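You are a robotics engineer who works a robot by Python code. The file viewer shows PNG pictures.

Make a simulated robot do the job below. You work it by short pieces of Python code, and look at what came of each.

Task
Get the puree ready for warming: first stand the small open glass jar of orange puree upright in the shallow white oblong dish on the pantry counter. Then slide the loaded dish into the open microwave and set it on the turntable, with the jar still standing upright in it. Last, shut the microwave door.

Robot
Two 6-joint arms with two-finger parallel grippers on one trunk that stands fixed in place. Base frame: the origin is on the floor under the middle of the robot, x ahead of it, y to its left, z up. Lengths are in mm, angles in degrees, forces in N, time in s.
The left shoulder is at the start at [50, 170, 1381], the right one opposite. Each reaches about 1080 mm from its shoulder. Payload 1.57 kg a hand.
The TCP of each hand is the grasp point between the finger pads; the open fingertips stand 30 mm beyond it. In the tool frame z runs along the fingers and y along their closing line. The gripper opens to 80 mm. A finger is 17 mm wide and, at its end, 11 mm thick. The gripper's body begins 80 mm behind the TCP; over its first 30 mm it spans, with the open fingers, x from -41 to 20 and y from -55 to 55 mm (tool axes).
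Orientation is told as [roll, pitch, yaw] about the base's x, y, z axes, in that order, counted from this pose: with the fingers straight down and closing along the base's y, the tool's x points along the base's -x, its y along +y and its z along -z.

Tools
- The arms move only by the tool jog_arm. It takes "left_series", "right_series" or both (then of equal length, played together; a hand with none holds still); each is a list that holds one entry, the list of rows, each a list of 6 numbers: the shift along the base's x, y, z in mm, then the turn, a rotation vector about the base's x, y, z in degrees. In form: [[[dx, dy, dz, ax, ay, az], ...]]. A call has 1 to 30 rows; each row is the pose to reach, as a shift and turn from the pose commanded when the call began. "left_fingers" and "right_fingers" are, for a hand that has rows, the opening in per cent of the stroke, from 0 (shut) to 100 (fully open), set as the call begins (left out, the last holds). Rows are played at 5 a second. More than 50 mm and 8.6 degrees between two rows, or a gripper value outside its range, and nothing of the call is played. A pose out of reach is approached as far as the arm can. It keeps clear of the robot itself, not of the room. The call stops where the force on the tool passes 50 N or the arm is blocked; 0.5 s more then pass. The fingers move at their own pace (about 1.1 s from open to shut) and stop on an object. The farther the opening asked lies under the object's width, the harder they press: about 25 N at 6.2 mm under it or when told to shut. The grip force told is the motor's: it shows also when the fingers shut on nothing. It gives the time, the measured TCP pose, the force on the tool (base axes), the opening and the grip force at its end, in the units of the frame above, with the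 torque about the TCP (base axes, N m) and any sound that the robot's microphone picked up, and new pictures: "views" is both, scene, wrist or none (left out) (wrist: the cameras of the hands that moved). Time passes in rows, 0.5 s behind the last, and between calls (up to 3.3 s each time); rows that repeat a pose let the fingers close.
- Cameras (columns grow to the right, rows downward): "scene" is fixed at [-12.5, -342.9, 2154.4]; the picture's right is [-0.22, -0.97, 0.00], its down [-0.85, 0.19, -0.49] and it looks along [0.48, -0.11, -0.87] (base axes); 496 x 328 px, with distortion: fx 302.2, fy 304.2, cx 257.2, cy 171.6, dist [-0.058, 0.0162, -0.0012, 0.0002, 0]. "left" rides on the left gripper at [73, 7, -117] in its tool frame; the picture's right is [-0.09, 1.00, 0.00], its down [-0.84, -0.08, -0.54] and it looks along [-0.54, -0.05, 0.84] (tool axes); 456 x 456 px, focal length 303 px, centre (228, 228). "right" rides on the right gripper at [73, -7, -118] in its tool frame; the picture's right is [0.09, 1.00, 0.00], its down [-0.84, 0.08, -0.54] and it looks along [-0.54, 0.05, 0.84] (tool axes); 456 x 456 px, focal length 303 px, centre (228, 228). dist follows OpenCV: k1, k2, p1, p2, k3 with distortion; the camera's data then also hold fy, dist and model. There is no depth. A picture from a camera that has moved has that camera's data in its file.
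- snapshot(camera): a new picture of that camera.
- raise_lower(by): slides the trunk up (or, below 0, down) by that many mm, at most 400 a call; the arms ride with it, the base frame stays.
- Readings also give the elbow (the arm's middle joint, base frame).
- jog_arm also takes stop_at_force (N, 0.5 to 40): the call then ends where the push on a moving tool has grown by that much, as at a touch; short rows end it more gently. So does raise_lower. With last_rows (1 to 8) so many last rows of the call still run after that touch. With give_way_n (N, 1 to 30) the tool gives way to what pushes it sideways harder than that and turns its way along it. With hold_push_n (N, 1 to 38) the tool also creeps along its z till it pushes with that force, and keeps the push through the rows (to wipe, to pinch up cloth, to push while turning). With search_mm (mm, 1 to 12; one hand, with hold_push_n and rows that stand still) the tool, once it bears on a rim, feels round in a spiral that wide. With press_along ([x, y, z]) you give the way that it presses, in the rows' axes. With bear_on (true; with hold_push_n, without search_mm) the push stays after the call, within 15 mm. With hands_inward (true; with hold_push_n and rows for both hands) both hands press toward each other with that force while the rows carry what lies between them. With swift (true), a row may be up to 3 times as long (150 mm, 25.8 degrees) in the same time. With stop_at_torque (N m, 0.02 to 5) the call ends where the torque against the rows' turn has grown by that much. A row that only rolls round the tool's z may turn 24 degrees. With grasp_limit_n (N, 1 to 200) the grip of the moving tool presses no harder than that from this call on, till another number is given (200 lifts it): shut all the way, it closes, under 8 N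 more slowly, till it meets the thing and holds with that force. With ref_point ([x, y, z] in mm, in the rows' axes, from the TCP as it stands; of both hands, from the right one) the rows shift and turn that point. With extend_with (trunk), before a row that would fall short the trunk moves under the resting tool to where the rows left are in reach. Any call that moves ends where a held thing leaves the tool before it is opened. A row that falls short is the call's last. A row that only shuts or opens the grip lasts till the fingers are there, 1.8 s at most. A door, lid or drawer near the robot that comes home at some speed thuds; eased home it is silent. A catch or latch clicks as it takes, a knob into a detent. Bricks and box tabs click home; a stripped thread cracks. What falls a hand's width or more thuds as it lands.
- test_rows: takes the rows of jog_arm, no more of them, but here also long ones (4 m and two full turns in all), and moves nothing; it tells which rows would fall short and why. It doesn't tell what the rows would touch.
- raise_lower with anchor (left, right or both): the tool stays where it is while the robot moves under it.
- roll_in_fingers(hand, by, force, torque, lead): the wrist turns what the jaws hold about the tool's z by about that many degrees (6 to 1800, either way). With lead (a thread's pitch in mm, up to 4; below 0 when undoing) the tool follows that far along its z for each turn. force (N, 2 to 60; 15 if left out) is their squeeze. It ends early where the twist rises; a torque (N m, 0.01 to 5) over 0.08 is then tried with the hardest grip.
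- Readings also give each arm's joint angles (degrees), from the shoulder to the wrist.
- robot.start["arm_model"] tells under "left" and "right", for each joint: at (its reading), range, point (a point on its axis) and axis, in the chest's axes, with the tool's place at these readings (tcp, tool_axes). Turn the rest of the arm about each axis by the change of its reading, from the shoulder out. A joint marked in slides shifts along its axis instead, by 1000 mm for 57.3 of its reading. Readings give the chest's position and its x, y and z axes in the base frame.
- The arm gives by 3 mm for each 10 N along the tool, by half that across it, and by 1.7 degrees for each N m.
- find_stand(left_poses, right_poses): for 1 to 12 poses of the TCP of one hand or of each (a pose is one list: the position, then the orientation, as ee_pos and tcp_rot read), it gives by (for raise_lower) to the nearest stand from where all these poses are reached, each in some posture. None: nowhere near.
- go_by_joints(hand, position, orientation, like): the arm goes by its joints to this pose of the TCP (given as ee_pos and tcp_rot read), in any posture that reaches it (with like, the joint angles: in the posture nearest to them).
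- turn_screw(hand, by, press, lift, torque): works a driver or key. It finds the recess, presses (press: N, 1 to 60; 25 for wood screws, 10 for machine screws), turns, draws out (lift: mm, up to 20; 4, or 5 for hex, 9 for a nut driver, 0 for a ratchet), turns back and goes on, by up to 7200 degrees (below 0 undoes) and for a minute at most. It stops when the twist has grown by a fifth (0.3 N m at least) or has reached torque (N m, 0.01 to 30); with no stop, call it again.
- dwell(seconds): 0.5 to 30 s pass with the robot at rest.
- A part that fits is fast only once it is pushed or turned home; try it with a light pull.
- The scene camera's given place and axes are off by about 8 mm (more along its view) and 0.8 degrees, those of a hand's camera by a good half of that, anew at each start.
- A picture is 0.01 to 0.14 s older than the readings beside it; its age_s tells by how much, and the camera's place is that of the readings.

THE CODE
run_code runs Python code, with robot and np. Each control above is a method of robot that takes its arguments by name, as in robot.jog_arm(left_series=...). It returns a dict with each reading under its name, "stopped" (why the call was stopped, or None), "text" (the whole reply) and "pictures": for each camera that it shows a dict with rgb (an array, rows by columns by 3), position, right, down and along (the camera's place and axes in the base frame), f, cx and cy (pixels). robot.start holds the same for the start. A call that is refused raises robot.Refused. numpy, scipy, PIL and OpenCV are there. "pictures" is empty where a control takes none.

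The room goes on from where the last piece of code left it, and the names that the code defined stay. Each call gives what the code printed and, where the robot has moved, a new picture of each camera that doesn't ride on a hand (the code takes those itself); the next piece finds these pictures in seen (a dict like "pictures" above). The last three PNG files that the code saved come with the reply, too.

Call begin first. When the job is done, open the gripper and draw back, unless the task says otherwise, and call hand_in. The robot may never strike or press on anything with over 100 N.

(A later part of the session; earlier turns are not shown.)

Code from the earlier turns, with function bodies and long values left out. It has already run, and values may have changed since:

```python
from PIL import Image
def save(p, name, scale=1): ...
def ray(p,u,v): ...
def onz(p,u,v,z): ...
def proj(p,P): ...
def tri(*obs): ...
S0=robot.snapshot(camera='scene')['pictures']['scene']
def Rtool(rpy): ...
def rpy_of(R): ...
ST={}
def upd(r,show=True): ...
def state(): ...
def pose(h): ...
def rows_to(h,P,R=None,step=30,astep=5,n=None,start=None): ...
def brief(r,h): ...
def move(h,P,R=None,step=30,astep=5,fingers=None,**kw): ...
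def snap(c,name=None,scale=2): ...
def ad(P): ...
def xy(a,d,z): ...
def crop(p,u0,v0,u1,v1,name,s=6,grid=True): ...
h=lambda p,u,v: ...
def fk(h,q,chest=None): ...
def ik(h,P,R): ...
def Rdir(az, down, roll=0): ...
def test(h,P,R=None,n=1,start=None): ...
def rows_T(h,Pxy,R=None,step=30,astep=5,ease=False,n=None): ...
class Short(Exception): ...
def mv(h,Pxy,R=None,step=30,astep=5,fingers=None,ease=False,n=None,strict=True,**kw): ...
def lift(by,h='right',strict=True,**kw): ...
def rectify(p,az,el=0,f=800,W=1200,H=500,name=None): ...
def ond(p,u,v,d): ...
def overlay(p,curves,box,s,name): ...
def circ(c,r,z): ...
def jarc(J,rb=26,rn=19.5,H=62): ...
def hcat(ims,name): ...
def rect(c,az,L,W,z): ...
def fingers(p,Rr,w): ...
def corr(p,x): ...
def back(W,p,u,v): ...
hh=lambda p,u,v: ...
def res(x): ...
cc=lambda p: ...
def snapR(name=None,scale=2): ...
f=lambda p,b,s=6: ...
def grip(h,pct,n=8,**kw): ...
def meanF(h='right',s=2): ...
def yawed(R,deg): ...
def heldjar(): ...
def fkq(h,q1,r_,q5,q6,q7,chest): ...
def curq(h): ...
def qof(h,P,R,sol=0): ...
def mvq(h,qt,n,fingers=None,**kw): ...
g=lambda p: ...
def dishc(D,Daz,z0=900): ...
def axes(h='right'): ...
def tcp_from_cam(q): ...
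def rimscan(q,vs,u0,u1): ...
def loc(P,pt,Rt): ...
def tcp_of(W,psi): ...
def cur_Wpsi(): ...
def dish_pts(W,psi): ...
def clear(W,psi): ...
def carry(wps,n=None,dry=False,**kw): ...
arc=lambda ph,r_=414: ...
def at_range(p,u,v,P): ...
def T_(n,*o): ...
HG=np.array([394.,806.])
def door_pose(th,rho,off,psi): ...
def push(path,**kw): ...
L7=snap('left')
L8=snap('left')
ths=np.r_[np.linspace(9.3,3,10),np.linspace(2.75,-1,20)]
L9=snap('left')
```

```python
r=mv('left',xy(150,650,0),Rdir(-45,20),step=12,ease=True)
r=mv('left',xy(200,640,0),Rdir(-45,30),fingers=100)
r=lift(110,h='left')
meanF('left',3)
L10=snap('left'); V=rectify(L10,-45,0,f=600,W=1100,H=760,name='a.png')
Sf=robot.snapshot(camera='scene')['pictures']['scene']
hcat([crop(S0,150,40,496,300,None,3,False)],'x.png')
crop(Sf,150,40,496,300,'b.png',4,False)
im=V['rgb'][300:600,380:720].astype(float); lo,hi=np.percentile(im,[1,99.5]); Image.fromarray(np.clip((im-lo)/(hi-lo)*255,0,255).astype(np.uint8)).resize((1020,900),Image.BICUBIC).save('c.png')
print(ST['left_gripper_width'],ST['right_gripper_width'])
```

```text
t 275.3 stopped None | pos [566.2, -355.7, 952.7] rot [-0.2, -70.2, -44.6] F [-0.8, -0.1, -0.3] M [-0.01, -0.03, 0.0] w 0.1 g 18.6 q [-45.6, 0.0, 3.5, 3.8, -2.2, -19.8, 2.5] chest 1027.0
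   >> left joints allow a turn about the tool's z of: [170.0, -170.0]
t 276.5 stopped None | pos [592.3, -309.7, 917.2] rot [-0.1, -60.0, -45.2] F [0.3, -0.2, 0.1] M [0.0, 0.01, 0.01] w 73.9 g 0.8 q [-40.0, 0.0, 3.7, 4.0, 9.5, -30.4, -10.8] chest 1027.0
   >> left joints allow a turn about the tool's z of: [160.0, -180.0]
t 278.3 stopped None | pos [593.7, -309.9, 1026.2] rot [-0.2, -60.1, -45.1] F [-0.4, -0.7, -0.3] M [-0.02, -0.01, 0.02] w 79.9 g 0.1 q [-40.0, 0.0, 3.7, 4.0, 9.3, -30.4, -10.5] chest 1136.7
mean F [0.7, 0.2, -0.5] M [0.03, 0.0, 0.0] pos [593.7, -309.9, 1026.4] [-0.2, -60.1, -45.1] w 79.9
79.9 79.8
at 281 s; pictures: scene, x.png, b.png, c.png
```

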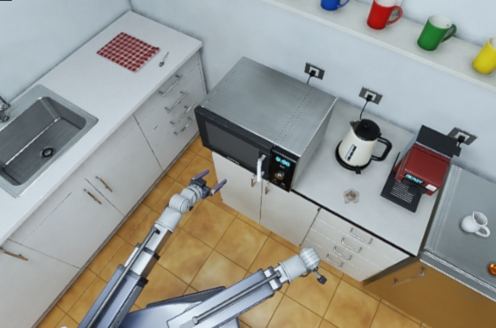

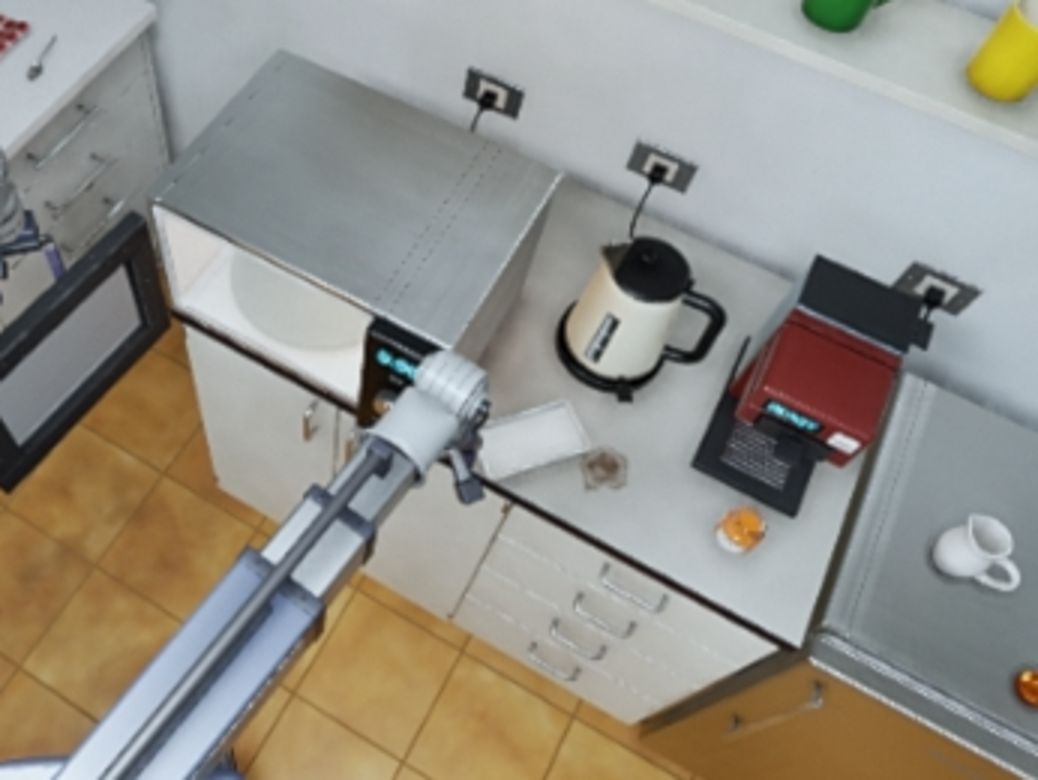

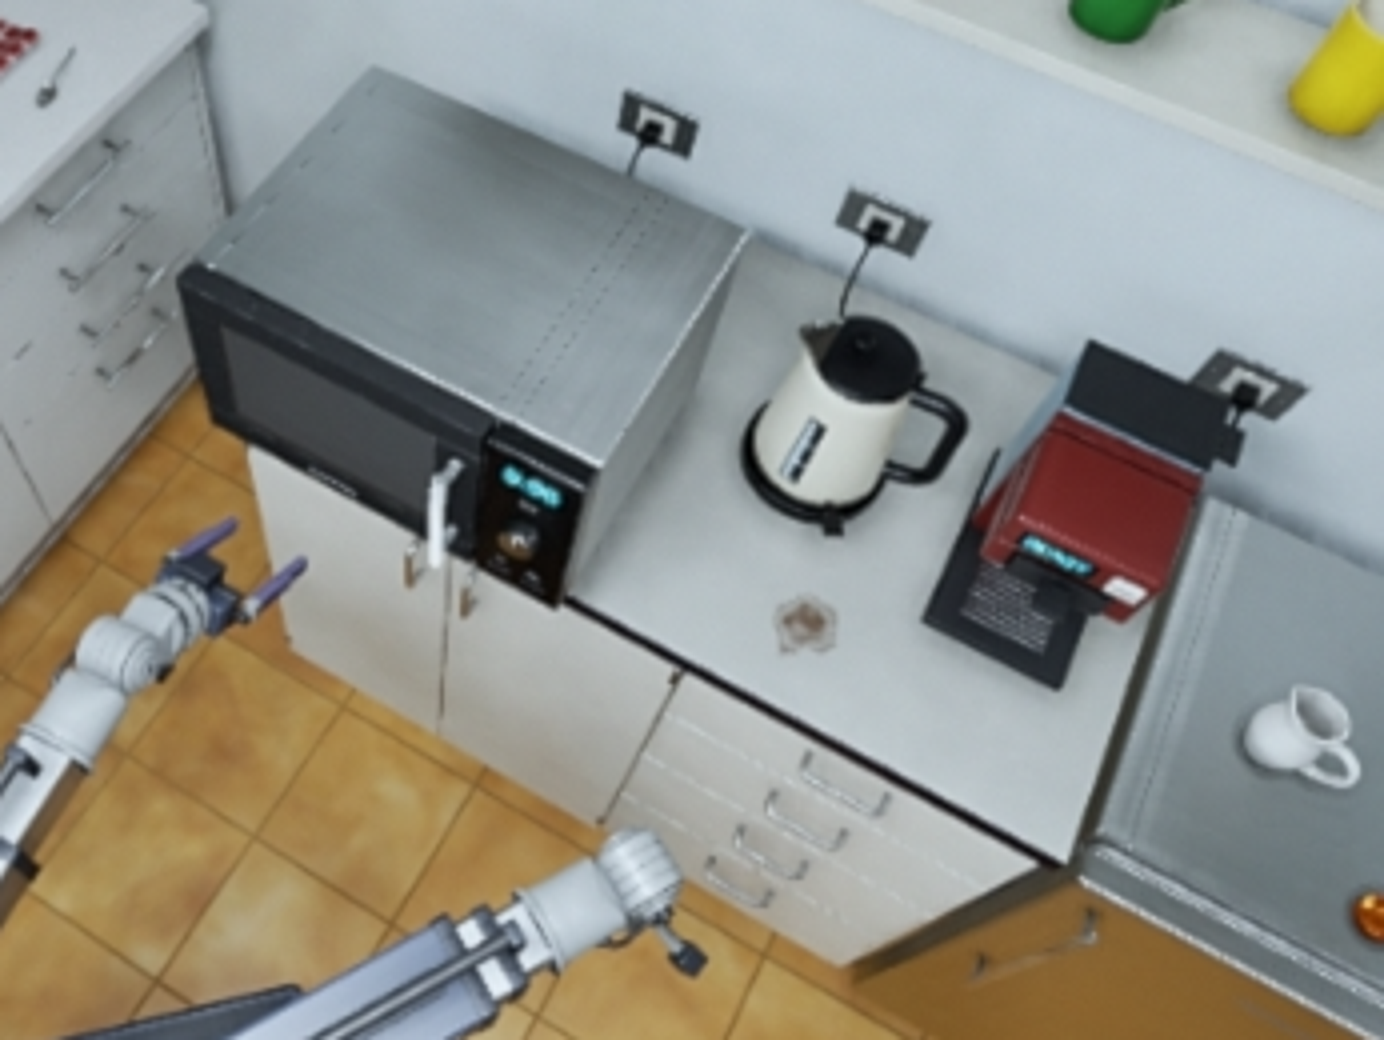

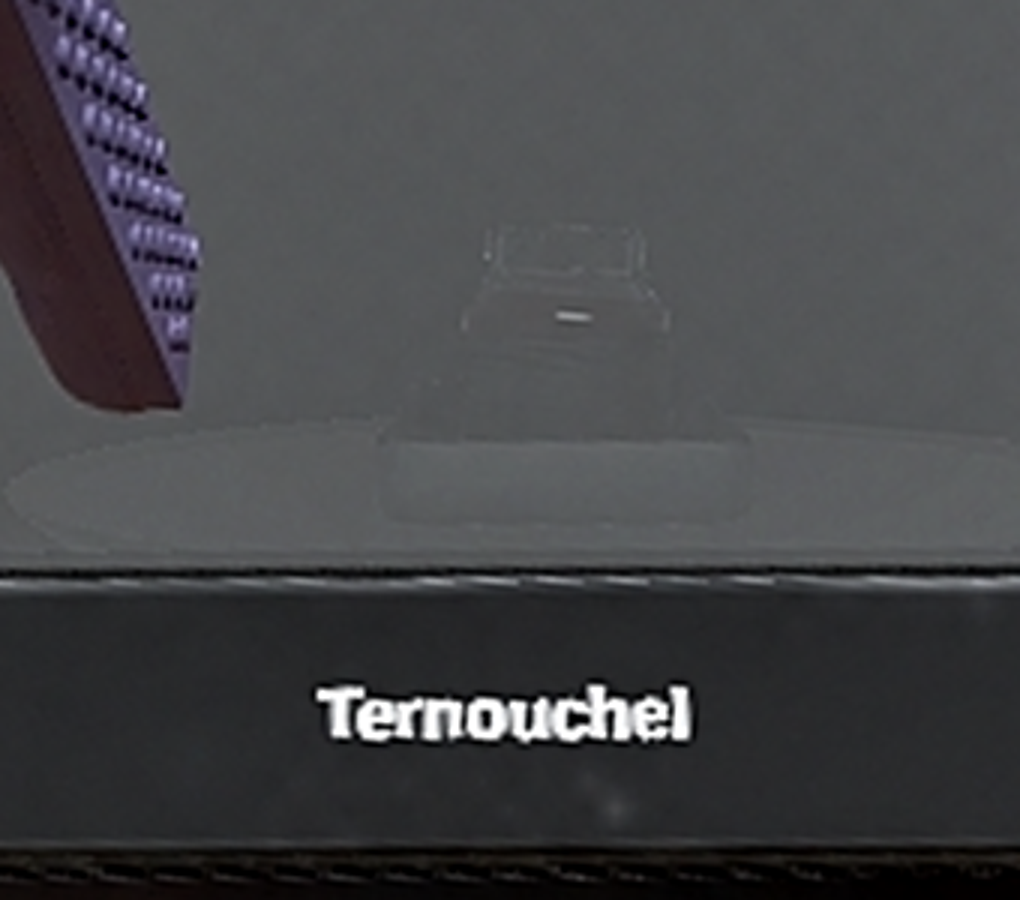

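Request:
hand_in()

```text
Handed in.
```

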